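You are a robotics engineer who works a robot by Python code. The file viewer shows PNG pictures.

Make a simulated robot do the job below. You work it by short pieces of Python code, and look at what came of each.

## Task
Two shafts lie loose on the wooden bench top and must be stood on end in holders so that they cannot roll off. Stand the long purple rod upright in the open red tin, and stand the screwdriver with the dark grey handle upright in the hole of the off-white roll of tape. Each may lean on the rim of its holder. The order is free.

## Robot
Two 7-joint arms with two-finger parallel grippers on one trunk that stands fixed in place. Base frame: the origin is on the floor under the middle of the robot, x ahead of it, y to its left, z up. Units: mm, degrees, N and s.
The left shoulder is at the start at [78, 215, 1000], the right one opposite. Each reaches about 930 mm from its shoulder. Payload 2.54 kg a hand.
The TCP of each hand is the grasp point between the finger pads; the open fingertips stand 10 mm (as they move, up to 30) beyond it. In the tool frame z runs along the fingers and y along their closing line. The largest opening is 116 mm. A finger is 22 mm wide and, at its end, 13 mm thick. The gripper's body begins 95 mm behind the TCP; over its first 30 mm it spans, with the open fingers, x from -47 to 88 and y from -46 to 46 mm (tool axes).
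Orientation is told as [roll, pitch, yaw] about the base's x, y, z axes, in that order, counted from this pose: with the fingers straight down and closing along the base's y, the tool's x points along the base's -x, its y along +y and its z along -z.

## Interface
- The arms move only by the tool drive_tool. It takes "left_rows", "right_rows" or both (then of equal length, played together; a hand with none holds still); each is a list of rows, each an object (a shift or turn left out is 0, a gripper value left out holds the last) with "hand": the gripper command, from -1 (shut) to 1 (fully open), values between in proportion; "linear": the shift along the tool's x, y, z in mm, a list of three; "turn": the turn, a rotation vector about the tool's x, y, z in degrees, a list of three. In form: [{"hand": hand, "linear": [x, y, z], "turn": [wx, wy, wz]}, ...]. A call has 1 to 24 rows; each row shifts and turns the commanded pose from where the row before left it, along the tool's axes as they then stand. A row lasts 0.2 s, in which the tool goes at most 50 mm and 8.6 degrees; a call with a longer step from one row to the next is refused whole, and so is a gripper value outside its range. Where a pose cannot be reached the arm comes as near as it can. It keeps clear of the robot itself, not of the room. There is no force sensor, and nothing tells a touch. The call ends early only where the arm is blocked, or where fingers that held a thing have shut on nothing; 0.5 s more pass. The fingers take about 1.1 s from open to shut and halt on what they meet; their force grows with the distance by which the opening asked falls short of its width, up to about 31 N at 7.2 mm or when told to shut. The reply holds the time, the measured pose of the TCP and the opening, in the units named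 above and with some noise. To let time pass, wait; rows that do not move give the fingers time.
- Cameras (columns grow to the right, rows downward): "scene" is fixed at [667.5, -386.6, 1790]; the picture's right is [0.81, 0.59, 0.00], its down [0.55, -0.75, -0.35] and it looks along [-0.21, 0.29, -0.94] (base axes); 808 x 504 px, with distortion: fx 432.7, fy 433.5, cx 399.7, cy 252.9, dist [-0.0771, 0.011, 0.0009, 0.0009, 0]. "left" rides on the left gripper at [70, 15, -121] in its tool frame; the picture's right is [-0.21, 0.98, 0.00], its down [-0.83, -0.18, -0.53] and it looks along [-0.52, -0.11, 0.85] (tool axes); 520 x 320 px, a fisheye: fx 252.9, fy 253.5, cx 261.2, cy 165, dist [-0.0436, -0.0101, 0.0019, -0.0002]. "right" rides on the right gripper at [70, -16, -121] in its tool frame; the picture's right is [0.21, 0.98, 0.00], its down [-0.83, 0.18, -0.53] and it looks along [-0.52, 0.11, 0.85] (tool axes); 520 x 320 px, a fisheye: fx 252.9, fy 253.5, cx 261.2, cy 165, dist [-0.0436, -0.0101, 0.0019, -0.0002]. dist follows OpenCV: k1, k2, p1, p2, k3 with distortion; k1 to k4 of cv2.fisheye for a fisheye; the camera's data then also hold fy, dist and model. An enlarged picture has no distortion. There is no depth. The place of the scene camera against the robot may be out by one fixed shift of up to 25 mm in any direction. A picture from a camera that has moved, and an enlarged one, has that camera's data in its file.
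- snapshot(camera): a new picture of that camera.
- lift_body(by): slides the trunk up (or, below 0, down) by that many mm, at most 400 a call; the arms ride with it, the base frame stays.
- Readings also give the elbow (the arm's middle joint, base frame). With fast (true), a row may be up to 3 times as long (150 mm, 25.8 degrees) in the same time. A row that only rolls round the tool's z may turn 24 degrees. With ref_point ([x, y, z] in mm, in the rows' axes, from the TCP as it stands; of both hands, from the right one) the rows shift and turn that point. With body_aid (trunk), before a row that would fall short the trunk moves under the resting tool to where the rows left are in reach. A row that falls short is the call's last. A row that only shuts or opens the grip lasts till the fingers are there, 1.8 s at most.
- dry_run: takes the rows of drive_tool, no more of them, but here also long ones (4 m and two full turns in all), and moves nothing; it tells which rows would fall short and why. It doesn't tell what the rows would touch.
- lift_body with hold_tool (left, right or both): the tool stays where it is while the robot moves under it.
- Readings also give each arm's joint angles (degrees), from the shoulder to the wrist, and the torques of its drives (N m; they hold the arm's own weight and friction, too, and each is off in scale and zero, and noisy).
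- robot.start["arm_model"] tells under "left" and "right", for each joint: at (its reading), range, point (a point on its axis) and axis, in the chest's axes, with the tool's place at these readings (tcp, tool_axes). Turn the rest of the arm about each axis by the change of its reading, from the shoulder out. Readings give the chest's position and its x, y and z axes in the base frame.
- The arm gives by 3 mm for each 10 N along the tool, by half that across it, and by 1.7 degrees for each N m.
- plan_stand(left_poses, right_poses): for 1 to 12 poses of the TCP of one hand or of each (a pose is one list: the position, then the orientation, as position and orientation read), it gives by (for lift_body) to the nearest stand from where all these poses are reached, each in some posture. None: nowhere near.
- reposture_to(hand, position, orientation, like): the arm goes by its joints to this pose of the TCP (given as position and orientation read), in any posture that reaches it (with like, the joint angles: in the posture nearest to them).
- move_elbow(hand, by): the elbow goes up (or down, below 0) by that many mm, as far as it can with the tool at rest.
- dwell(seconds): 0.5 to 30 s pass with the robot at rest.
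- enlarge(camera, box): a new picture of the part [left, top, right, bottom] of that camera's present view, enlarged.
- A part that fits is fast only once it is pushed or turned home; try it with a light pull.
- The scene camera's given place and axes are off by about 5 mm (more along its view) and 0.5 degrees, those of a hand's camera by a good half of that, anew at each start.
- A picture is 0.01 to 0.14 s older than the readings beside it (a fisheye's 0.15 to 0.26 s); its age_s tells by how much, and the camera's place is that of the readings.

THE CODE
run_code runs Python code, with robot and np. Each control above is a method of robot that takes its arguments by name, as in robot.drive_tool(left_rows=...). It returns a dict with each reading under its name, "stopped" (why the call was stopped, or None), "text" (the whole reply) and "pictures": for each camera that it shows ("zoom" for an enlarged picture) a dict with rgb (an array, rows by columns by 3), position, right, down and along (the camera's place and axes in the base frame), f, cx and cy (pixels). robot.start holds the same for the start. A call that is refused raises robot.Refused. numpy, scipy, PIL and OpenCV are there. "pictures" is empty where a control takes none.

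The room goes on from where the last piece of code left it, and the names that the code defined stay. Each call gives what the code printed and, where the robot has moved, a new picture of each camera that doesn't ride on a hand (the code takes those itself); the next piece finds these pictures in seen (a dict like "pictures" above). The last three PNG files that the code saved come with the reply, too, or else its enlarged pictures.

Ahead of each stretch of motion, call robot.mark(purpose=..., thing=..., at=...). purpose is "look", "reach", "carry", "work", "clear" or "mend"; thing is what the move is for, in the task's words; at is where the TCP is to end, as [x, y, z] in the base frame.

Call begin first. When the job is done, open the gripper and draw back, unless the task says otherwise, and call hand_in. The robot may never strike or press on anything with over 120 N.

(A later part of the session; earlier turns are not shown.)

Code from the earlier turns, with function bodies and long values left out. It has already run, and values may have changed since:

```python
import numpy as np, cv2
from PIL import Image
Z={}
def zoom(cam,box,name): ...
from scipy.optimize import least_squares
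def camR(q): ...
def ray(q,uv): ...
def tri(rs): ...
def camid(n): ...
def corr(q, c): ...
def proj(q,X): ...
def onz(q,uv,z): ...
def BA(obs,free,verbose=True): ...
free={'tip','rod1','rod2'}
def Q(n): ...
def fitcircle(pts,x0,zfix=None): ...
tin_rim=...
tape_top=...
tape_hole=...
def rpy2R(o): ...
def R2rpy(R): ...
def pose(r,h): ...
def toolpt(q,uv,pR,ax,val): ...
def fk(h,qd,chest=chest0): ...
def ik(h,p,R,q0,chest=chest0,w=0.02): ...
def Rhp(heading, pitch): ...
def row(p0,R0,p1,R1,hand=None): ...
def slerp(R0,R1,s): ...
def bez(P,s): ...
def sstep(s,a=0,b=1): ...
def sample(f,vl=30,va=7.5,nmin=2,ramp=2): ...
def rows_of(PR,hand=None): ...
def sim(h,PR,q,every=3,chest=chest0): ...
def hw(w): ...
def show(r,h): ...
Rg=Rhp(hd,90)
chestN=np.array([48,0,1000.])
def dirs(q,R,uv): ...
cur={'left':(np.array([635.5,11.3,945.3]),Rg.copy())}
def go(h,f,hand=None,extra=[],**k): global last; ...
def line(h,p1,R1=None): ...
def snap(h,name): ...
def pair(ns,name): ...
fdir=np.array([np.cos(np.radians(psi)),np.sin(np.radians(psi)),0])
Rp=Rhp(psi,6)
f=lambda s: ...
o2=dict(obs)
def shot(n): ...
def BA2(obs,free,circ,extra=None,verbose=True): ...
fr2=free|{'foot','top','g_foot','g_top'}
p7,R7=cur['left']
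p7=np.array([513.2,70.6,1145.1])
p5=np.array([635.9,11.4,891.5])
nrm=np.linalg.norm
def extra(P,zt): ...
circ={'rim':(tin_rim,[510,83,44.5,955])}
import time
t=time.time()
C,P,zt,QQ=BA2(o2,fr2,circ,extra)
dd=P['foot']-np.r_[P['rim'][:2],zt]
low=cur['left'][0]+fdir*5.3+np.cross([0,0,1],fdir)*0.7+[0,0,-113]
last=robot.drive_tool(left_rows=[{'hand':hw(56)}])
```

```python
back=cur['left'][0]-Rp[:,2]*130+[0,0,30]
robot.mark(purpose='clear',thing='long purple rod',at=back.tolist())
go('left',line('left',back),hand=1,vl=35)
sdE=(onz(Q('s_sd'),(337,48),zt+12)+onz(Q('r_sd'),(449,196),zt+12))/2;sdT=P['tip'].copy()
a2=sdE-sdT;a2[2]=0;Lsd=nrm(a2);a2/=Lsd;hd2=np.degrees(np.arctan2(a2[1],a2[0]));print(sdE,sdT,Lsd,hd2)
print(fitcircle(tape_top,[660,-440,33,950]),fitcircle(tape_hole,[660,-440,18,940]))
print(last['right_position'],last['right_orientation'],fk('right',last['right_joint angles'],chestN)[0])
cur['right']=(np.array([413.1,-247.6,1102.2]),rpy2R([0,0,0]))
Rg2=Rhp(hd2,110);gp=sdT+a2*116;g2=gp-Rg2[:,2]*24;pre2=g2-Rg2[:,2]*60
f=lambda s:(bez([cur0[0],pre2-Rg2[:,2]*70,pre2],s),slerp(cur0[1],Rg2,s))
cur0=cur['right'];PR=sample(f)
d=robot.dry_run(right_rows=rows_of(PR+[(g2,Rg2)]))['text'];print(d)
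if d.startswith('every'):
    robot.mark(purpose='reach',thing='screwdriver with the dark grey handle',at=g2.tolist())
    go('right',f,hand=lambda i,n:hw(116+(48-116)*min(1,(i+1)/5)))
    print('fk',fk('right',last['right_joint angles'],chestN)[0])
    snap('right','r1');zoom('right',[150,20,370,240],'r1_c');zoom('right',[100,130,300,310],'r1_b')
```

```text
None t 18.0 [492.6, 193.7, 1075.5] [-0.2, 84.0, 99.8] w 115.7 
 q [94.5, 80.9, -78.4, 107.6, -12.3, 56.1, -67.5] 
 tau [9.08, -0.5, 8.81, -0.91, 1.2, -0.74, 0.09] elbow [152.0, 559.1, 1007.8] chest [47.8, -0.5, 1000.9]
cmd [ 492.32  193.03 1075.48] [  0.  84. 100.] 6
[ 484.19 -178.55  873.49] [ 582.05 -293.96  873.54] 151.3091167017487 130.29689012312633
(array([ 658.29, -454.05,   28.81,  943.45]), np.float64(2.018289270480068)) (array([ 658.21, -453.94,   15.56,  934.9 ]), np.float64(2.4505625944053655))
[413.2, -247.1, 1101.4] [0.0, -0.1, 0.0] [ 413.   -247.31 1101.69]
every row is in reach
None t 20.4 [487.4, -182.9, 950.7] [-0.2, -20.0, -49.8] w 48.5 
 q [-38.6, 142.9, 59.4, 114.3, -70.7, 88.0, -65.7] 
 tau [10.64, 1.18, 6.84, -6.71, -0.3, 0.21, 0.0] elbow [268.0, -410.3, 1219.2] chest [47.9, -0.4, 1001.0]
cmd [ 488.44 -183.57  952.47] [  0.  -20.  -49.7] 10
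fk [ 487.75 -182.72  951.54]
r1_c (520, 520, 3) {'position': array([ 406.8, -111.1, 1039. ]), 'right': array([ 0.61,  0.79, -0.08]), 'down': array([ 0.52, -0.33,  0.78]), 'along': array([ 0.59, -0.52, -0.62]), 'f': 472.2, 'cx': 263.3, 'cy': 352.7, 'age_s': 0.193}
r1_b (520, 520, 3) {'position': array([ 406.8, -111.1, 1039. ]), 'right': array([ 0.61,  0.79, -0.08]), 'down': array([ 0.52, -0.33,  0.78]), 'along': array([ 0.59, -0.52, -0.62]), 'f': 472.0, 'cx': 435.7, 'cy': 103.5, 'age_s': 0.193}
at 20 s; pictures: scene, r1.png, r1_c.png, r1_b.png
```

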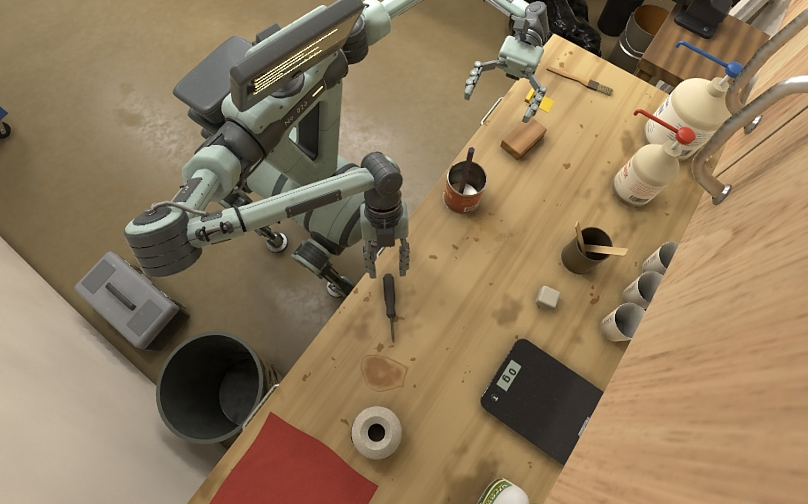

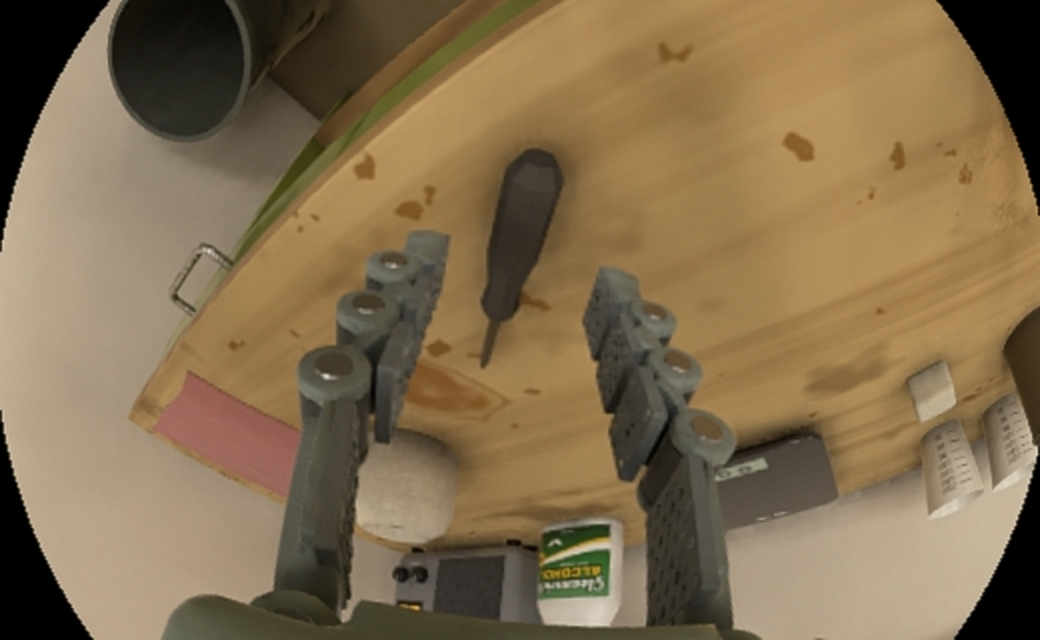

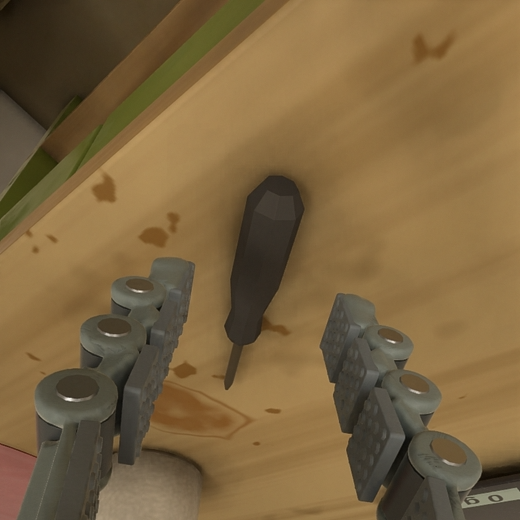

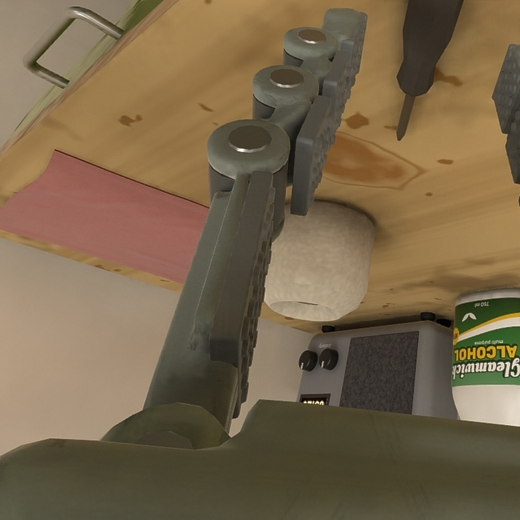

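```python
o2['A']['r1_c']=(153,236);o2['B']['r1_c']=(105,188);o2['C']['r1_c']=(184,370);o2['D']['r1_c']=(273,411);o2['J']['r1_c']=(431,50);o2['tip']['r1_c']=(226,389)
circ['ttop']=(tape_top,[659,-453,28.7,943]);circ['thole']=(tape_hole,[659,-453,15.5,935])
C,P,zt,QQ=BA2(o2,fr2,circ,extra)
sdE=(onz(QQ['s_sd'],(337,48),zt+12)+onz(QQ['r_sd'],(449,196),zt+12))/2;sdT=P['tip'].copy()
a2=sdE-sdT;a2[2]=0;Lsd=nrm(a2);a2/=Lsd;print(sdE,sdT,Lsd,np.degrees(np.arctan2(a2[1],a2[0])))
pR=np.array([487.8,-183.0,951.5]);gp=sdT+a2*116
print('grip pt in tool',Rg2.T@(gp-pR))
for uv in [(195,262),(187,320),(337,293),(319,346)]: print(uv,toolpt(QQ['r1_c'],uv,(pR,Rg2),2,28.5))
```

```text
[[-5.28  9.61 -1.07 -0.61  0.41  0.45]
 [-0.93  1.73 -4.15 -0.31 -0.3  -0.04]
 [ 0.88 -0.4  -3.82  0.18  0.12 -0.2 ]] 
 [[ 0.39 -0.89 -0.18  0.05  0.02  0.01]
 [-0.17  0.76  0.03 -0.02 -0.   -0.04]
 [ 0.63 -0.05 -0.06 -0.03  0.23 -0.07]
 [-1.59  0.39  0.31 -0.12 -0.08 -0.  ]
 [ 0.52 -0.31 -0.86  0.12 -0.14  0.06]
 [-0.08  0.38  0.4  -0.01 -0.    0.  ]] 
table 861.3936621270676 cost 59.244641669557986 124 max 3.47312245654629
tip [ 582.14 -293.13  873.66]
rod1 [614.38 165.55 866.74]
rod2 [ 649.1  -102.5   867.09]
foot [513.33  63.5  977.2 ]
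top [ 519.03   37.6  1246.99]
g_foot [613.13 175.29 867.49]
g_top [649.36 -92.93 868.12]
rim [510.77  83.42  44.41 955.26]
ttop [ 659.6  -452.3    28.73  942.49]
thole [ 659.51 -452.21   15.63  933.71]
extra [ 0.8   0.36 -0.21  0.42  0.44 -0.53 -0.2   0.34 -0.24 -0.09 -0.47]
[ 484.05 -177.84  873.39] [ 582.14 -293.13  873.66] 151.37779646045504 130.3925058297057
grip pt in tool [-0.64  0.53 83.06]
(195, 262) [ 10.16 -25.04  28.5 ]
(187, 320) [-12.42 -24.62  28.5 ]
(337, 293) [ 9.93 24.98 28.5 ]
(319, 346) [-12.29  24.99  28.5 ]
at 20 s; pictures: none, as the robot has not moved
```

```python
cur['right']=(pR,Rg2)
g2=pR+Rg2@np.array([0,0.5,58.7])
robot.mark(purpose='reach',thing='screwdriver with the dark grey handle',at=g2.tolist())
go('right',line('right',g2),extra=[{'hand':-1}],vl=20)
print('fk',fk('right',last['right_joint angles'],chestN)[0])
snap('right','r2');zoom('right',[170,70,350,250],'r2_c');zoom('scene',[345,260,440,350],'s10')
```

```text
None t 22.7 [501.7, -198.3, 895.7] [-0.2, -20.1, -49.6] w 24.0 
 q [-43.3, 141.3, 55.2, 116.4, -77.3, 82.8, -64.4] 
 tau [11.16, 1.43, 7.74, -5.2, -0.34, 0.24, 0.02] elbow [283.3, -420.8, 1197.9] chest [47.8, -0.5, 1000.5]
cmd [ 501.17 -197.99  896.34] [  0.  -20.  -49.7] 6
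fk [ 501.35 -198.98  896.44]
r2_c (520, 520, 3) {'position': array([ 421. , -126.5,  985.1]), 'right': array([ 0.61,  0.79, -0.08]), 'down': array([ 0.52, -0.33,  0.78]), 'along': array([ 0.59, -0.52, -0.61]), 'f': 654.2, 'cx': 263.6, 'cy': 275.8, 'age_s': 0.202}
s10 (507, 808, 3) {'position': array([ 667.5, -386.6, 1790. ]), 'right': array([0.81, 0.59, 0.  ]), 'down': array([ 0.55, -0.75, -0.35]), 'along': array([-0.21,  0.29, -0.94]), 'f': 2428.0, 'cx': 444.9, 'cy': -39.8, 'age_s': 0.048}
at 23 s; pictures: scene, r2.png, r2_c.png, s10.png
```

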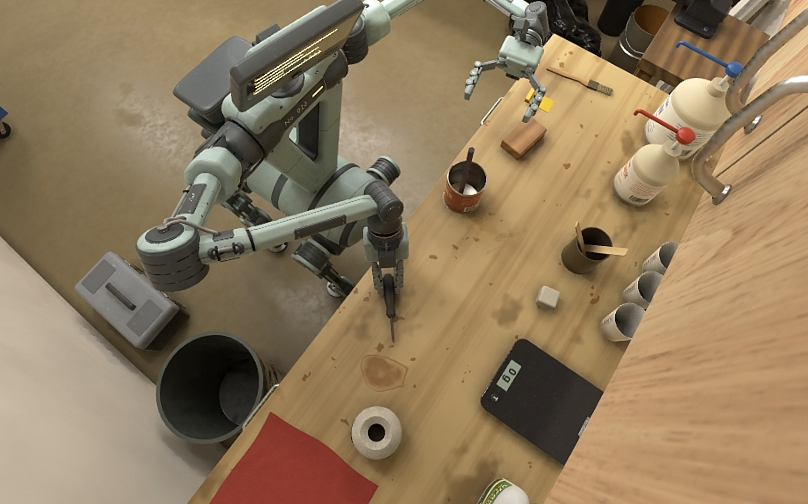

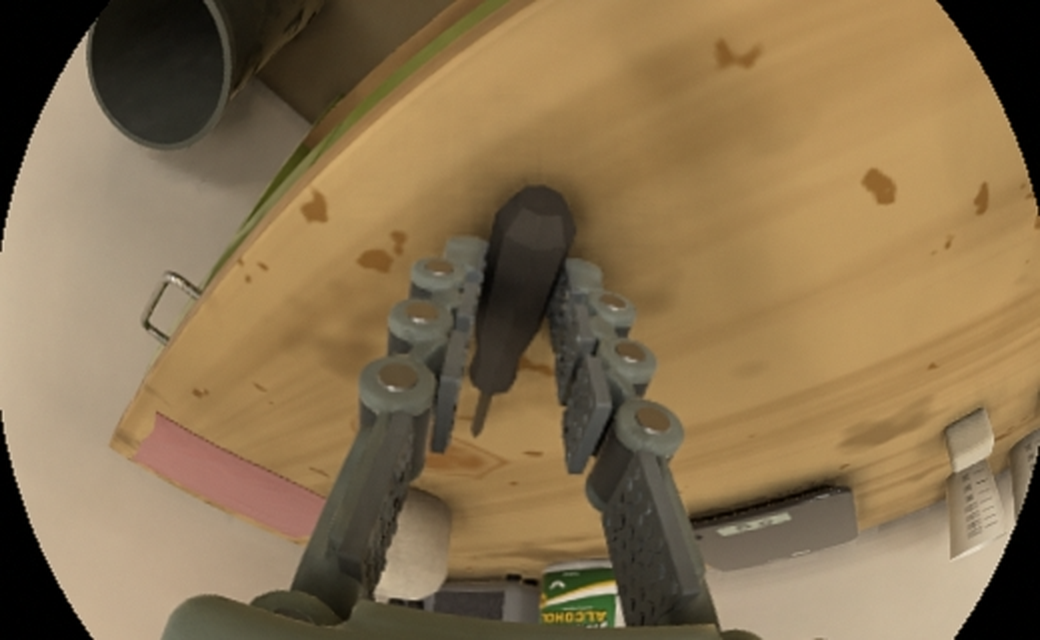

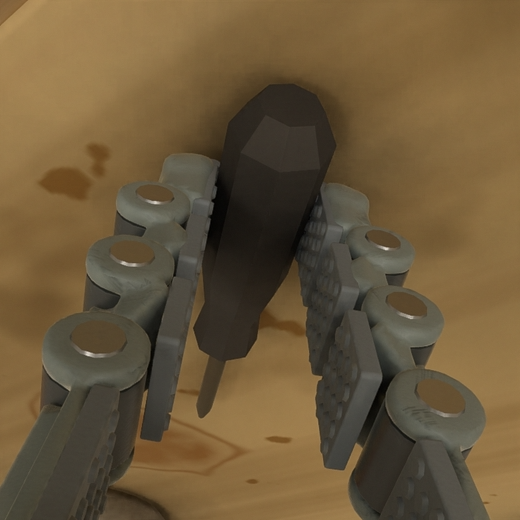

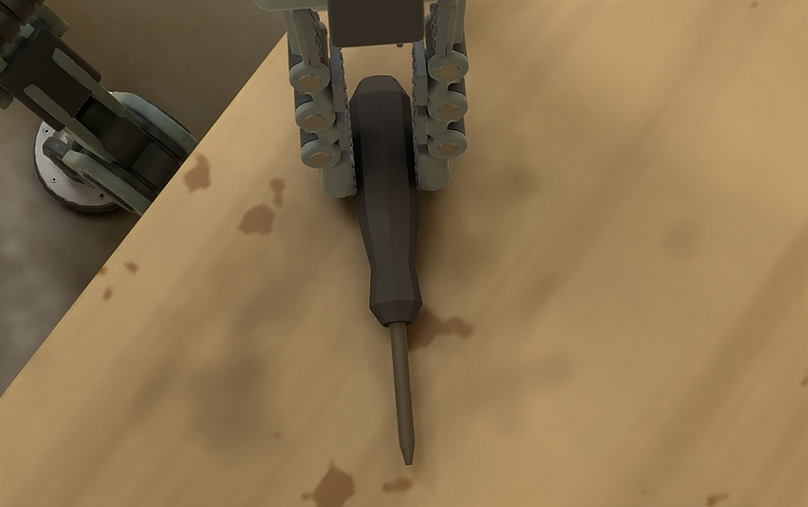

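```python
p0,R0_=cur['right'];tipT=R0_.T@(sdT-p0);endT=R0_.T@(sdE-p0);print(tipT,endT)
psi2=42;f2=np.array([np.cos(np.radians(psi2)),np.sin(np.radians(psi2)),0]);Rp2=Rhp(psi2,24.5)
hole=np.array([659.5,-452.2,0]);top2=hole-f2*2+[0,0,960]-Rp2@tipT
f=lambda s:(bez([p0,p0+[0,0,190],top2+[-35,60,25],top2],s),slerp(R0_,Rp2,s*s*(2-s)*.6+.4*s*s))
PR=sample(f,va=7.5)
for p,R in PR:
    ft=p+R@tipT;print(np.round(p),np.round(ft),round(np.hypot(*(ft-hole)[:2])),'wrist',np.round(p-R[:,2]*235))
ok=all((np.hypot(*((p+R@tipT)-hole)[:2])>70 and (p+R@tipT)[2]>872) or (p+R@tipT)[2]>957 for p,R in PR)
d=robot.dry_run(right_rows=rows_of(PR+[(top2-[0,0,100],Rp2)]))['text'];print(ok,d,len(PR))
if ok and d.startswith('every'):
    robot.mark(purpose='carry',thing='screwdriver with the dark grey handle',at=top2.tolist())
    go('right',f,va=7.5)
    print('fk',fk('right',last['right_joint angles'],chestN)[0])
    snap('right','r3');zoom('right',[170,70,350,250],'r3_c');zoom('right',[165,175,295,305],'r3_b');zoom('scene',[320,390,440,485],'s11')
    pair(['r3_c','r3_b'],'p1');snap('right','r3')
```

```text
[-109.65    0.23   64.04] [32.7  -0.02 12.52]
[ 501. -198.  896.] [ 582. -293.  874.] 177 wrist [ 449. -137. 1117.]
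[ 501. -198.  906.] [ 582. -293.  883.] 177 wrist [ 449. -137. 1127.]
[ 502. -200.  925.] [ 583. -295.  902.] 175 wrist [ 450. -140. 1147.]
[ 505. -205.  954.] [ 584. -301.  928.] 169 wrist [ 454. -149. 1176.]
[ 510. -214.  981.] [ 586. -312.  951.] 158 wrist [ 460. -166. 1205.]
[ 518. -228. 1005.] [ 589. -327.  970.] 144 wrist [ 469. -191. 1232.]
[ 527. -245. 1027.] [ 593. -345.  985.] 127 wrist [ 478. -223. 1256.]
[ 538. -264. 1045.] [ 597. -364.  994.] 108 wrist [ 489. -261. 1275.]
[ 549. -285. 1060.] [ 601. -383.  999.] 91 wrist [ 498. -301. 1289.]
[ 560. -304. 1070.] [ 604. -400. 1000.] 76 wrist [ 505. -339. 1296.]
[ 570. -323. 1078.] [ 608. -414.  999.] 64 wrist [ 511. -376. 1299.]
[ 580. -341. 1084.] [ 612. -426.  996.] 54 wrist [ 514. -411. 1299.]
[ 590. -358. 1089.] [ 616. -436.  992.] 46 wrist [ 517. -445. 1295.]
[ 599. -375. 1092.] [ 620. -445.  988.] 40 wrist [ 517. -475. 1288.]
[ 608. -390. 1094.] [ 625. -451.  983.] 35 wrist [ 517. -504. 1278.]
[ 616. -405. 1094.] [ 630. -455.  979.] 30 wrist [ 515. -529. 1266.]
[ 624. -419. 1094.] [ 635. -458.  974.] 25 wrist [ 511. -551. 1252.]
[ 631. -431. 1093.] [ 640. -459.  970.] 21 wrist [ 507. -570. 1237.]
[ 637. -443. 1092.] [ 646. -459.  966.] 15 wrist [ 502. -586. 1220.]
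[ 643. -453. 1089.] [ 652. -457.  963.] 9 wrist [ 496. -597. 1202.]
[ 647. -459. 1087.] [ 656. -455.  961.] 4 wrist [ 492. -603. 1190.]
[ 648. -462. 1086.] [ 658. -454.  960.] 2 wrist [ 489. -605. 1184.]
True every row is in reach 22
None t 27.5 [649.3, -463.4, 1086.6] [0.2, 65.7, -137.9] w 24.0 
 q [-46.6, 107.3, 62.8, 67.4, -34.3, 64.0, -53.3] 
 tau [10.4, 8.37, 11.12, -0.93, 1.24, -1.12, -0.03] elbow [171.8, -545.9, 1076.3] chest [47.8, -0.5, 1000.4]
cmd [ 648.35 -461.94 1086.33] [  -0.    65.5 -138. ] 21
fk [ 649.26 -462.44 1087.24]
r3_c (520, 520, 3) {'position': array([ 577.6, -506.5, 1198.8]), 'right': array([ 0.72, -0.67,  0.2 ]), 'down': array([-0.49, -0.69, -0.53]), 'along': array([ 0.49,  0.29, -0.82]), 'f': 654.2, 'cx': 263.6, 'cy': 275.8, 'age_s': 0.206}
r3_b (520, 520, 3) {'position': array([ 577.6, -506.5, 1198.8]), 'right': array([ 0.72, -0.67,  0.2 ]), 'down': array([-0.49, -0.69, -0.53]), 'along': array([ 0.49,  0.29, -0.82]), 'f': 819.4, 'cx': 387.4, 'cy': -32.9, 'age_s': 0.206}
s11 (507, 808, 3) {'position': array([ 667.5, -386.6, 1790. ]), 'right': array([0.81, 0.59, 0.  ]), 'down': array([ 0.55, -0.75, -0.35]), 'along': array([-0.21,  0.29, -0.94]), 'f': 2204.9, 'cx': 507.7, 'cy': -702.5, 'age_s': 0.019}
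at 27 s; pictures: scene, s11.png, p1.png, r3.png
```

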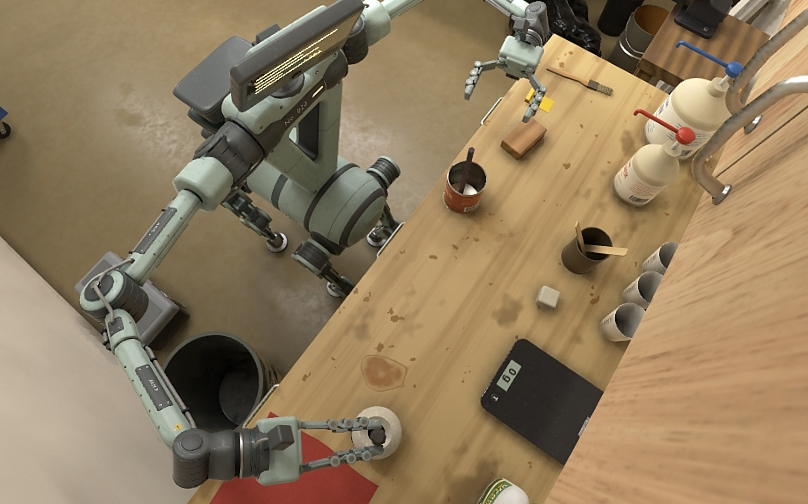

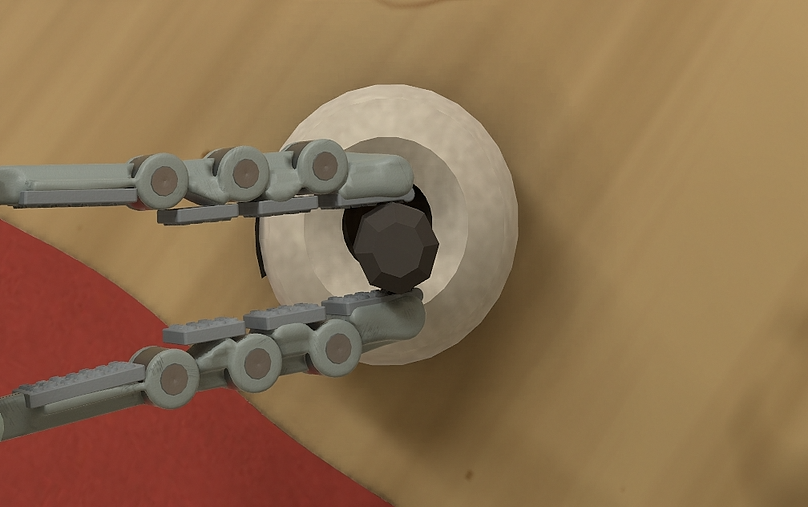

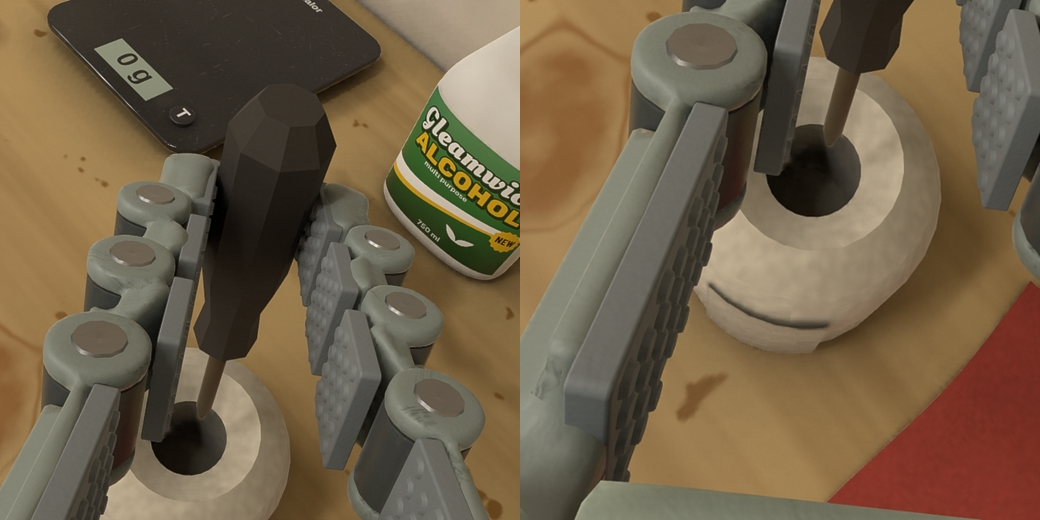

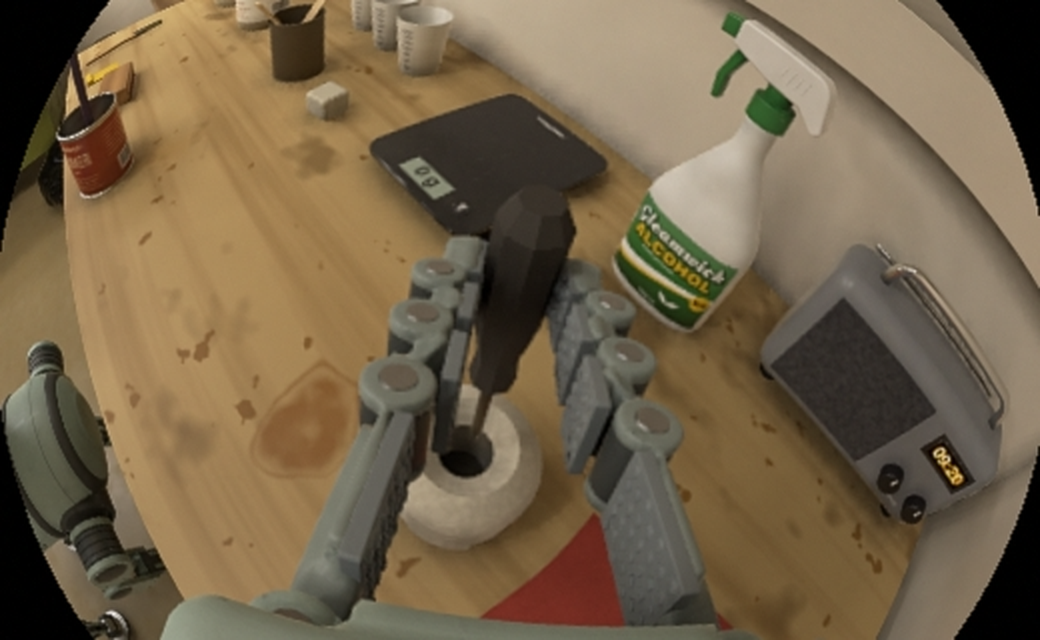

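```python
tape_hole['r3_b']=[(341,171),(295,217),(294,124),(250,185)]
tape_top['r3_b']=[(384,164),(296,250),(358,103),(235,222)]
o2['K']['r3_b']=(177,394)
o2['send']={'s11':(397,250),'r3_c':(281,112)}
o2['stip']={'r3_b':(309,144),'r3_c':(202,416)}
fr3=fr2|{'send'};o3={k:v for k,v in o2.items() if k!='stip'}
C,P,zt,QQ=BA2(o3,fr3,circ,extra)
o,d=ray(Q('r2_c'),(202,416));dist=(sdT-o)@d;print(dist,o+d*dist-sdT)
o,d=ray(QQ['r3_b'],(309,144));tipw=o+d*dist
ax=P['send']-tipw;print('tip',tipw,'len',nrm(ax));ax/=nrm(ax)
s2=np.cross([0,0,1],f2);hc=np.r_[P['thole'][:2],zt]
print('tip rel',(tipw-hc)@f2,(tipw-hc)@s2,tipw[2]-zt,'lean',np.degrees(ax@f2),np.degrees(ax@s2))
```

```text
[[-6.74  8.29 -1.6  -0.69  0.48  0.53]
 [-0.93  1.52 -4.22 -0.31 -0.31  0.03]
 [ 1.2  -0.96 -3.51  0.21 -0.01 -0.21]] 
 [[ 0.59 -0.85 -0.27  0.05  0.03  0.02]
 [-0.43  1.03 -0.13 -0.03 -0.01 -0.04]
 [ 0.54  0.1  -0.05 -0.04  0.2  -0.05]
 [-1.45  0.4   0.3  -0.12 -0.06 -0.01]
 [ 0.14 -0.38  0.27  0.02 -0.01 -0.01]
 [ 0.43 -0.51 -0.92  0.13 -0.15  0.06]
 [ 0.01  0.37  0.44 -0.01 -0.    0.  ]] 
table 861.0843181133405 cost 62.946123876939 135 max 3.4978139804988593
tip [ 581.6  -293.66  873.32]
rod1 [614.69 165.32 866.4 ]
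rod2 [ 649.03 -103.02  866.79]
foot [513.31  63.31 977.07]
top [ 518.7    37.5  1247.15]
g_foot [613.17 175.37 867.23]
g_top [649.14 -93.15 867.91]
send [ 666.69 -445.59 1107.38]
rim [510.83  83.24  44.44 955.07]
ttop [ 659.   -453.36   28.83  942.05]
thole [ 658.8  -453.41   15.74  933.17]
extra [ 0.84  0.4  -0.15  0.52  0.66 -0.55 -0.12  0.3  -0.26 -0.04 -0.6 ]
260.9253982359465 [0.94 0.72 0.28]
tip [ 659.1  -455.76  960.01] len 147.91031196017133
tip rel -1.344373081934538 -1.9413941765878406 98.92601489565322 lean 4.819102944814978 0.9585451977834032
at 27 s; pictures: none, as the robot has not moved
```

```python
low2=cur['right'][0]-f2*0.9+s2*1.3+[0,0,-97.8]
robot.mark(purpose='carry',thing='screwdriver with the dark grey handle',at=low2.tolist())
go('right',line('right',low2),vl=18,ramp=3)
print('fk',fk('right',last['right_joint angles'],chestN)[0])
zoom('right',[170,70,350,250],'r4_c');zoom('right',[195,135,305,245],'r4_b');zoom('scene',[320,390,440,485],'s12')
pair(['r4_c','r4_b'],'p1');snap('left','l10')
```

```text
None t 29.6 [646.3, -460.6, 991.0] [0.2, 65.6, -137.8] w 24.0 
 q [-47.7, 102.2, 52.2, 75.1, -28.5, 54.9, -63.0] 
 tau [9.99, 7.95, 11.42, -1.21, 1.08, -0.81, 0.02] elbow [151.9, -552.0, 1047.8] chest [47.9, -0.5, 1000.1]
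cmd [ 646.81 -461.57  988.53] [  -0.    65.5 -138. ] 9
fk [ 646.45 -461.16  990.41]
r4_c (520, 520, 3) {'position': array([ 576.8, -504.1, 1102.9]), 'right': array([ 0.72, -0.67,  0.2 ]), 'down': array([-0.49, -0.69, -0.53]), 'along': array([ 0.49,  0.28, -0.82]), 'f': 654.2, 'cx': 263.6, 'cy': 275.8, 'age_s': 0.199}
r4_b (520, 520, 3) {'position': array([ 576.8, -504.1, 1102.9]), 'right': array([ 0.72, -0.67,  0.2 ]), 'down': array([-0.49, -0.69, -0.53]), 'along': array([ 0.49,  0.28, -0.82]), 'f': 1124.9, 'cx': 314.9, 'cy': 138.6, 'age_s': 0.199}
s12 (507, 808, 3) {'position': array([ 667.5, -386.6, 1790. ]), 'right': array([0.81, 0.59, 0.  ]), 'down': array([ 0.55, -0.75, -0.35]), 'along': array([-0.21,  0.29, -0.94]), 'f': 2204.9, 'cx': 507.7, 'cy': -702.5, 'age_s': 0.044}
at 30 s; pictures: scene, s12.png, p1.png, l10.png
```

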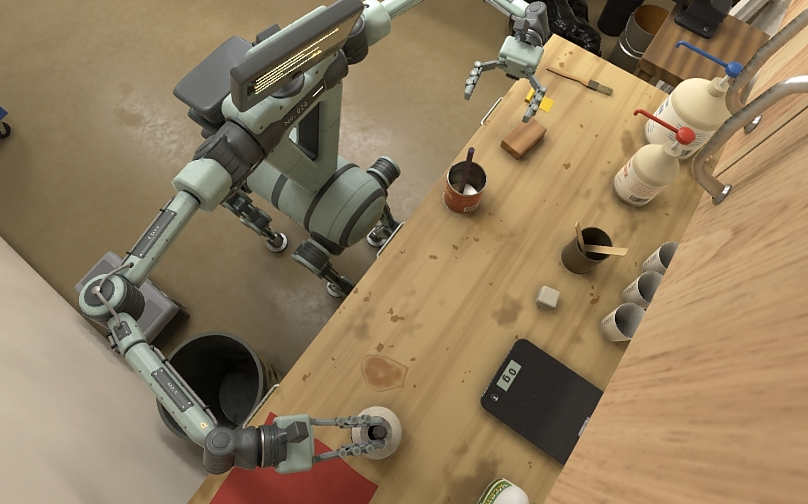

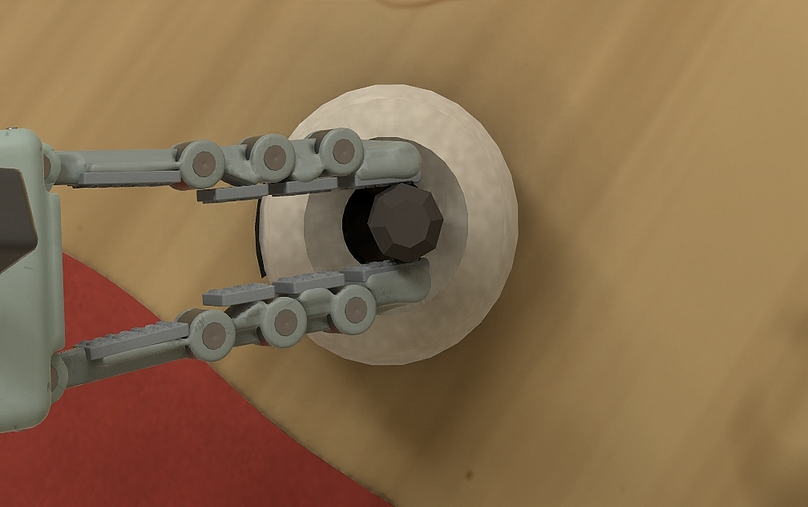

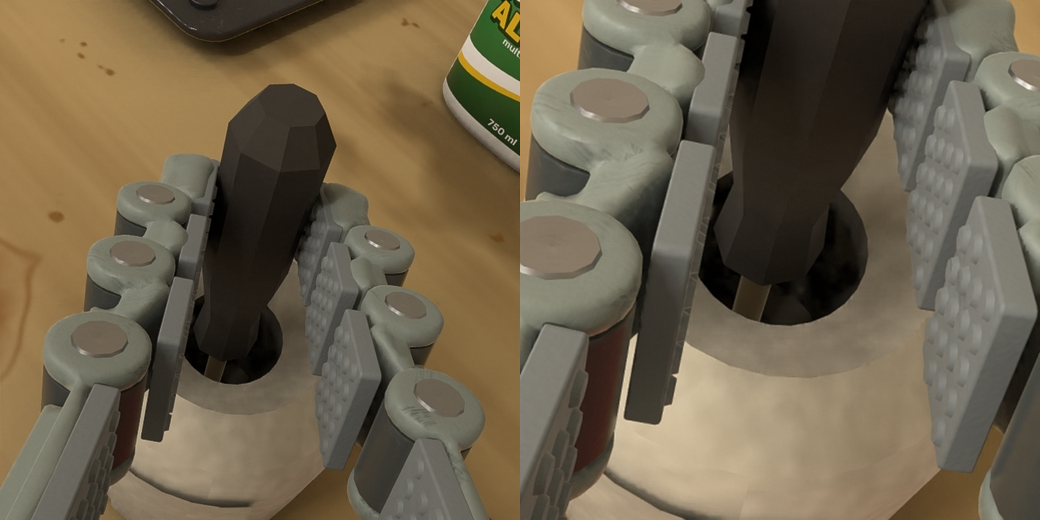

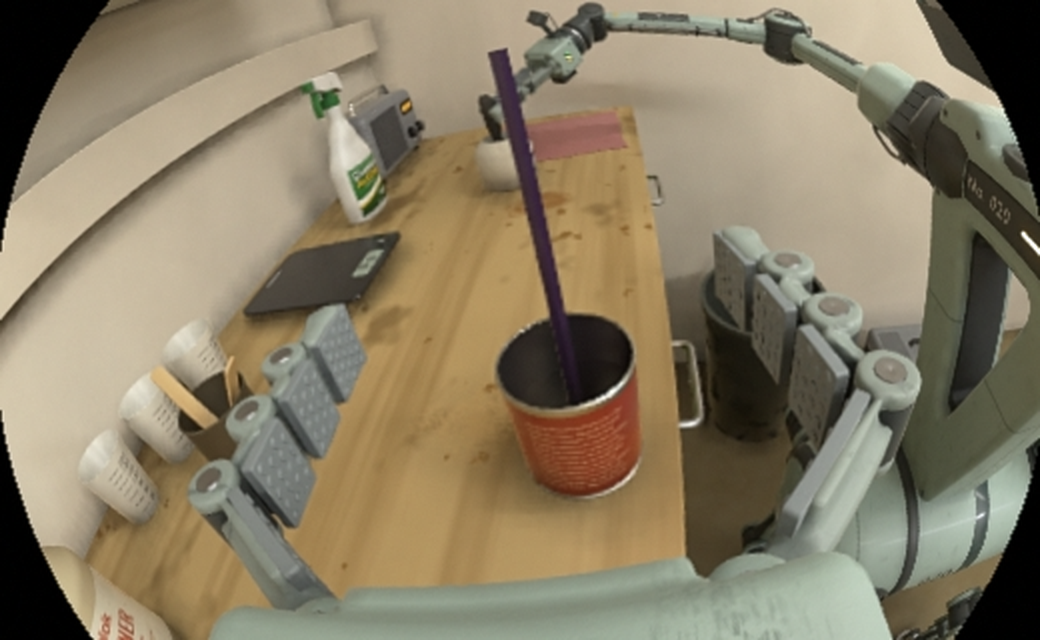

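```python
back2=cur['right'][0]-Rp2[:,2]*125+[0,0,25]
robot.mark(purpose='clear',thing='screwdriver with the dark grey handle',at=back2.tolist())
PR=sample(line('right',back2),vl=35)
last=robot.drive_tool(right_rows=[{'hand':hw(66)}]+rows_of(PR,1));cur['right']=PR[-1];show(last,'right')
snap('right','r5');zoom('right',[185,70,325,210],'r5_c');zoom('scene',[320,390,440,485],'s13');zoom('left',[190,15,390,255],'l11');zoom('scene',[425,125,515,215],'s14')
pair(['r5_c','l11'],'p1');pair(['s13','s14'],'p2');snap('right','r5')
```

```text
None t 32.1 [562.0, -538.7, 1066.0] [0.4, 65.5, -137.9] w 115.5 
 q [-32.1, 94.8, 55.3, 68.9, -39.8, 75.4, -55.9] 
 tau [7.99, 12.79, 9.83, 1.31, 1.18, -0.77, 0.07] elbow [111.6, -561.1, 1032.5] chest [47.9, -0.6, 1000.2]
r5_c (520, 520, 3) {'position': array([ 491.9, -582. , 1178.6]), 'right': array([ 0.72, -0.67,  0.2 ]), 'down': array([-0.49, -0.69, -0.53]), 'along': array([ 0.49,  0.28, -0.82]), 'f': 859.4, 'cx': 284.3, 'cy': 356.9, 'age_s': 0.209}
s13 (507, 808, 3) {'position': array([ 667.5, -386.6, 1790. ]), 'right': array([0.81, 0.59, 0.  ]), 'down': array([ 0.55, -0.75, -0.35]), 'along': array([-0.21,  0.29, -0.94]), 'f': 2204.9, 'cx': 507.7, 'cy': -702.5, 'age_s': 0.022}
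l11 (520, 520, 3) {'position': array([ 458.8,  300. , 1157.5]), 'right': array([-0.97, -0.15, -0.21]), 'down': array([ 0.07,  0.64, -0.77]), 'along': array([ 0.25, -0.76, -0.61]), 'f': 429.5, 'cx': 186.7, 'cy': 339.6, 'age_s': 0.245}
s14 (507, 808, 3) {'position': array([ 667.5, -386.6, 1790. ]), 'right': array([0.81, 0.59, 0.  ]), 'down': array([ 0.55, -0.75, -0.35]), 'along': array([-0.21,  0.29, -0.94]), 'f': 2397.1, 'cx': 10.4, 'cy': 716.4, 'age_s': 0.022}
at 32 s; pictures: scene, p1.png, p2.png, r5.png
```

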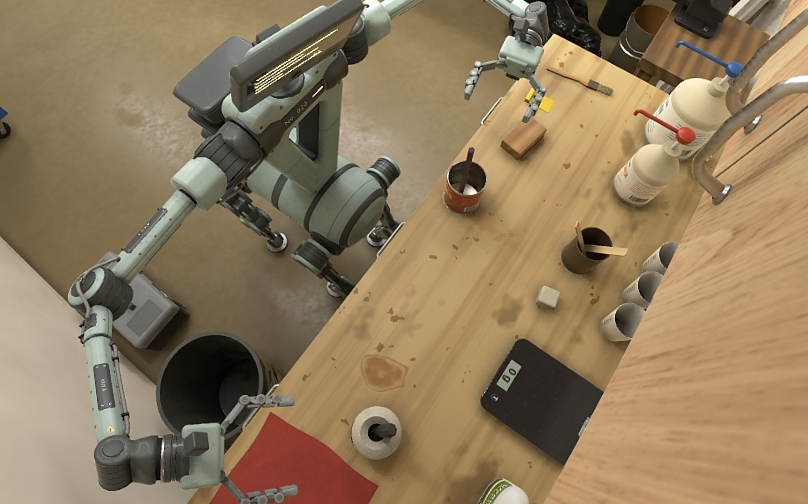

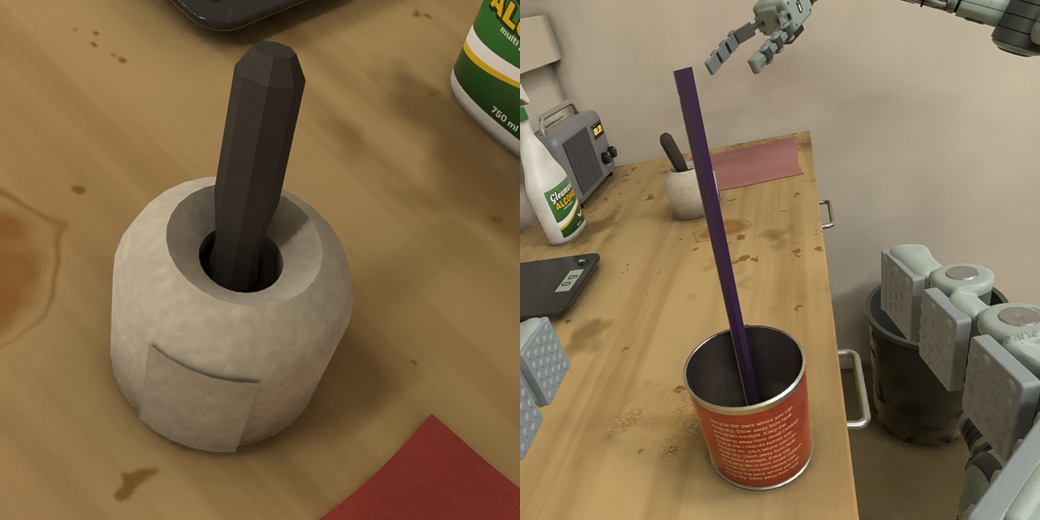

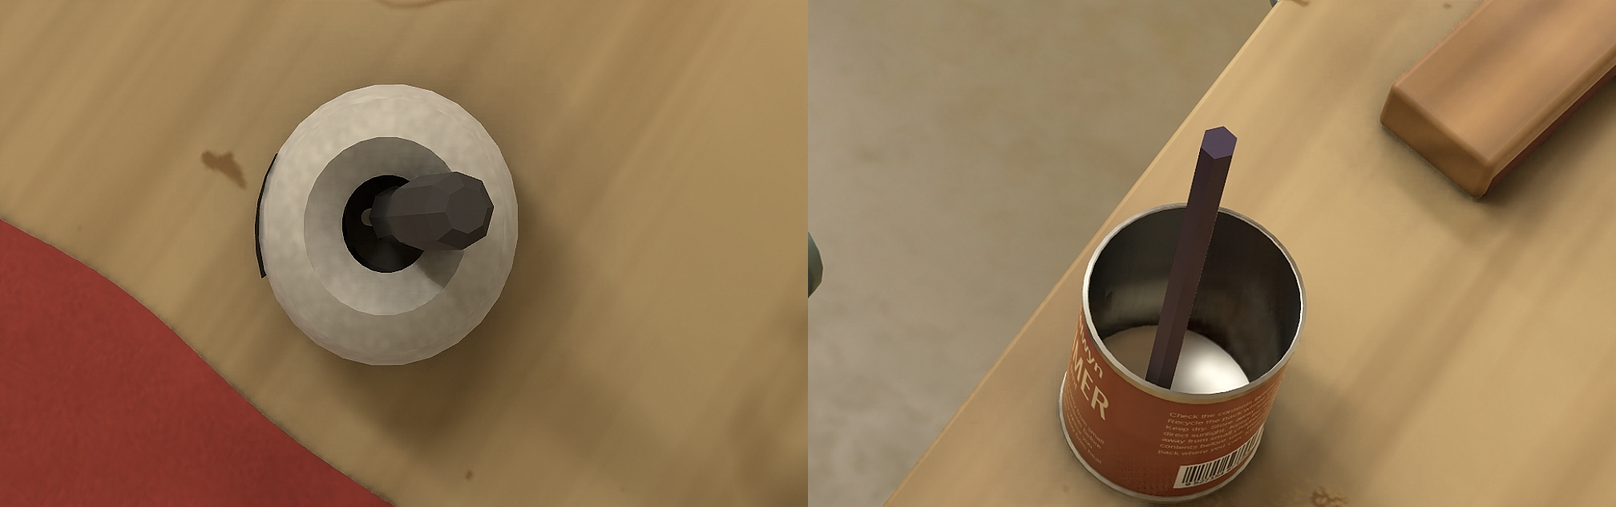

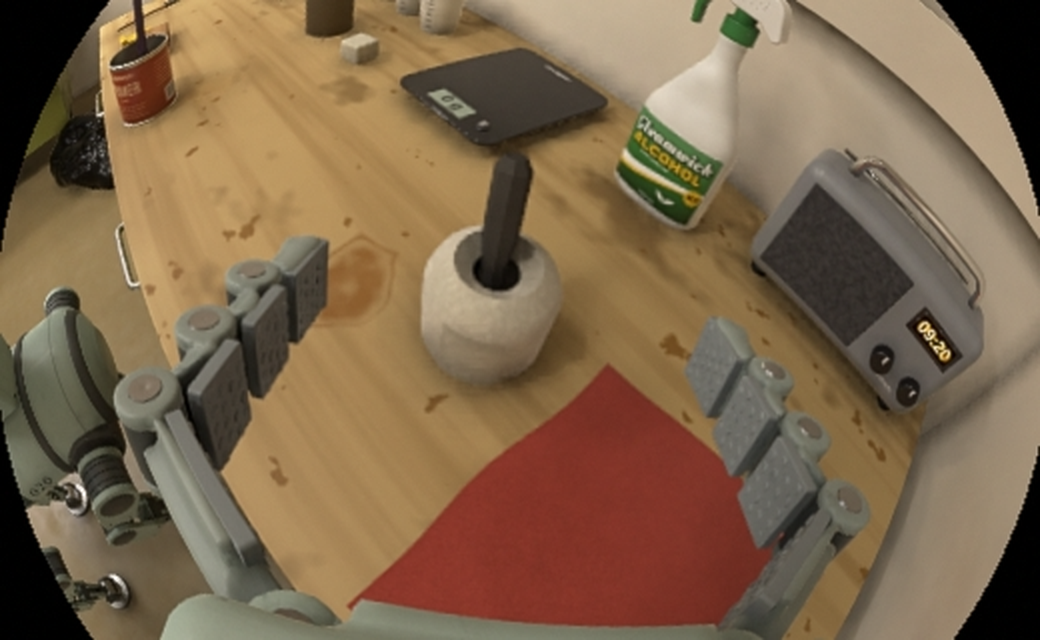

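```python
robot.dwell(seconds=2)
zoom('scene',[320,390,440,485],'s15');zoom('right',[185,70,325,210],'r6_c');zoom('scene',[425,125,515,215],'s16')
e,err=tri([ray(Q('s13'),(469,210)),ray(Q('r5_c'),(271,53)),ray(Q('l11'),(146,134))]);print('end',e,err,e[2]-zt)
t=onz(Q('s13'),(362,218),zt+5);print(t,np.degrees(np.arctan2(nrm((e-t)[:2]),(e-t)[2])))
e,err=tri([ray(Q('s14'),(411,142)),ray(Q('l11'),(163,69))]);t=onz(Q('l9_f'),(252,350),zt+3);print(e,err,t,np.degrees(np.arctan2(nrm((e-t)[:2]),(e-t)[2])))
pair(['s13','s15'],'p1');pair(['s14','s16'],'p2');pair(['r5_c','r6_c'],'p3')
```

```text
s15 (507, 808, 3) {'position': array([ 667.5, -386.6, 1790. ]), 'right': array([0.81, 0.59, 0.  ]), 'down': array([ 0.55, -0.75, -0.35]), 'along': array([-0.21,  0.29, -0.94]), 'f': 2204.9, 'cx': 507.7, 'cy': -702.5, 'age_s': 0.03}
r6_c (520, 520, 3) {'position': array([ 492. , -581.6, 1179. ]), 'right': array([ 0.72, -0.67,  0.2 ]), 'down': array([-0.49, -0.69, -0.53]), 'along': array([ 0.49,  0.28, -0.82]), 'f': 859.4, 'cx': 284.3, 'cy': 356.9, 'age_s': 0.218}
s16 (507, 808, 3) {'position': array([ 667.5, -386.6, 1790. ]), 'right': array([0.81, 0.59, 0.  ]), 'down': array([ 0.55, -0.75, -0.35]), 'along': array([-0.21,  0.29, -0.94]), 'f': 2397.1, 'cx': 10.4, 'cy': 716.4, 'age_s': 0.03}
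end [ 678.13 -429.79 1001.87] [0.8, 0.9, 0.7] 140.78949466420465
[ 648.98 -461.62  866.08] 17.63348892958532
[ 520.6    33.51 1131.76] [0.2, 0.2] [517.28  59.38 864.08] 5.5633038393699605
at 34 s; pictures: scene, p1.png, p2.png, p3.png
```

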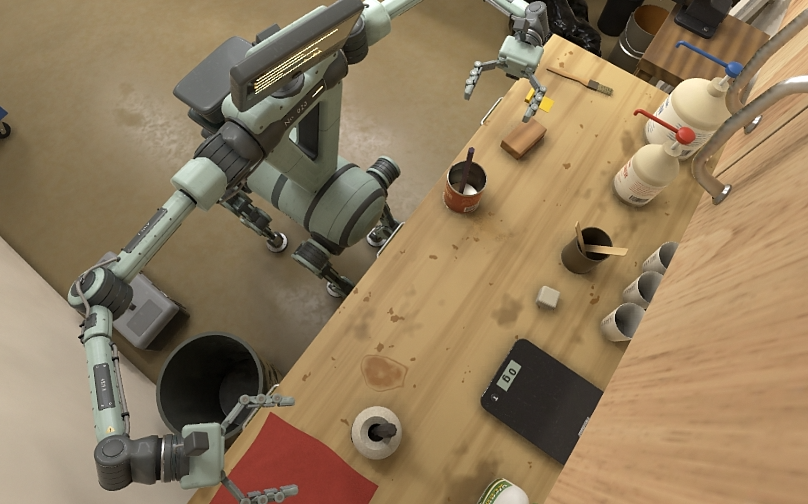

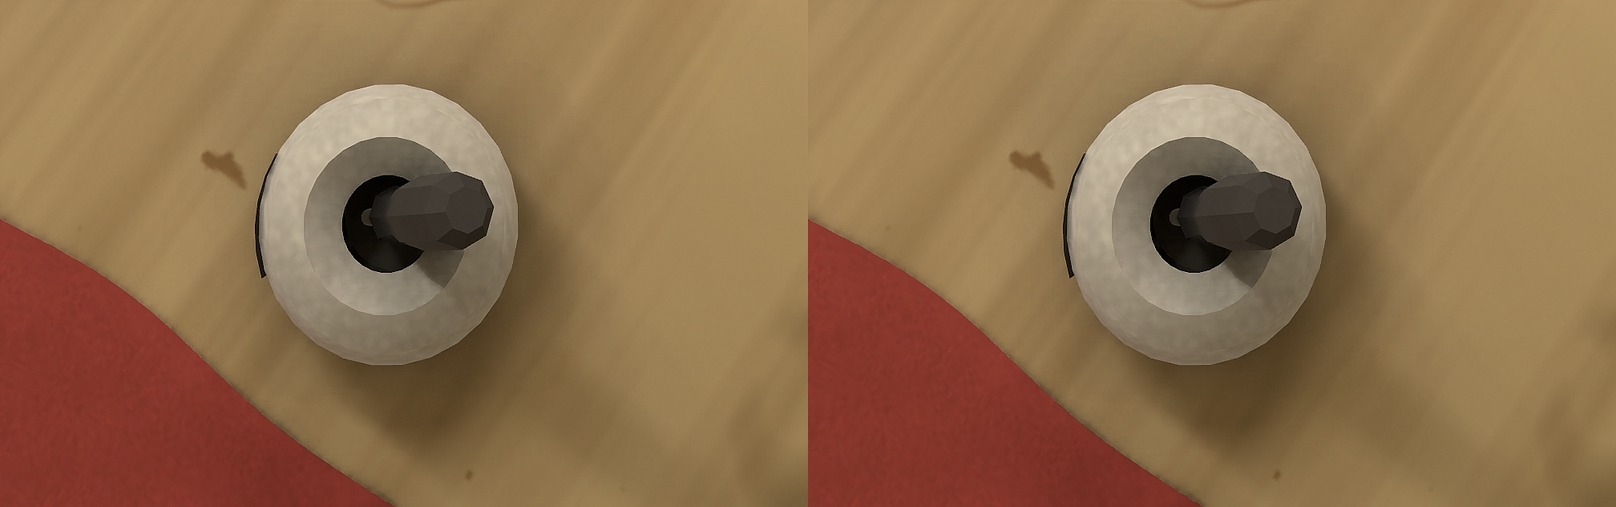

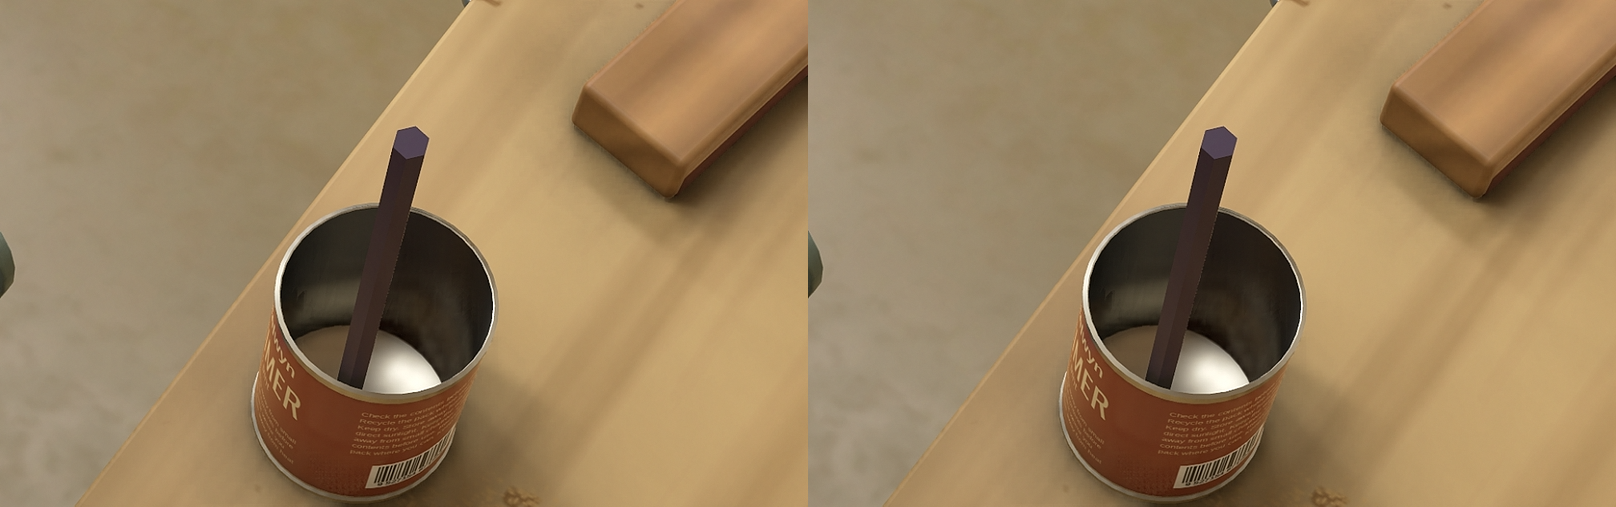

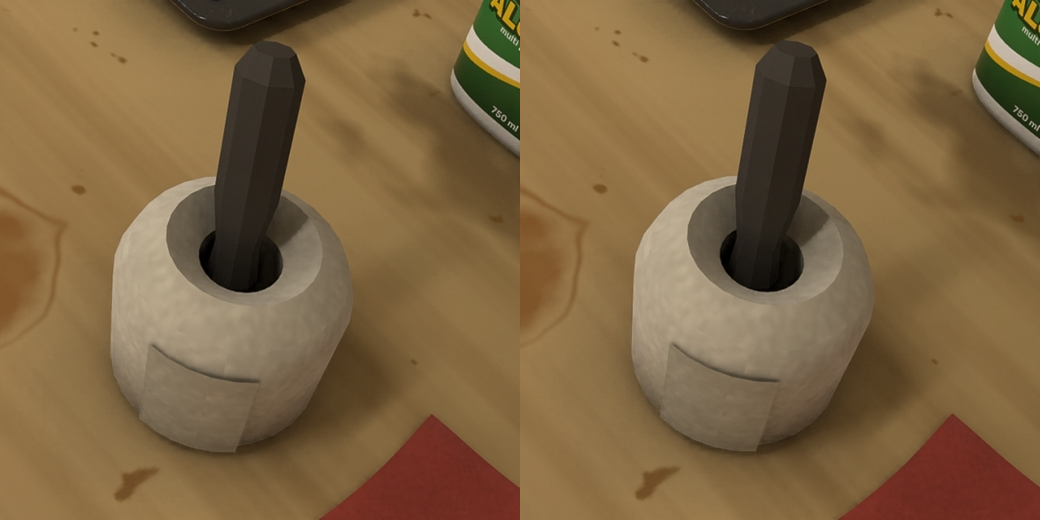

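Request:
hand_in()

```text
Handed in.
```

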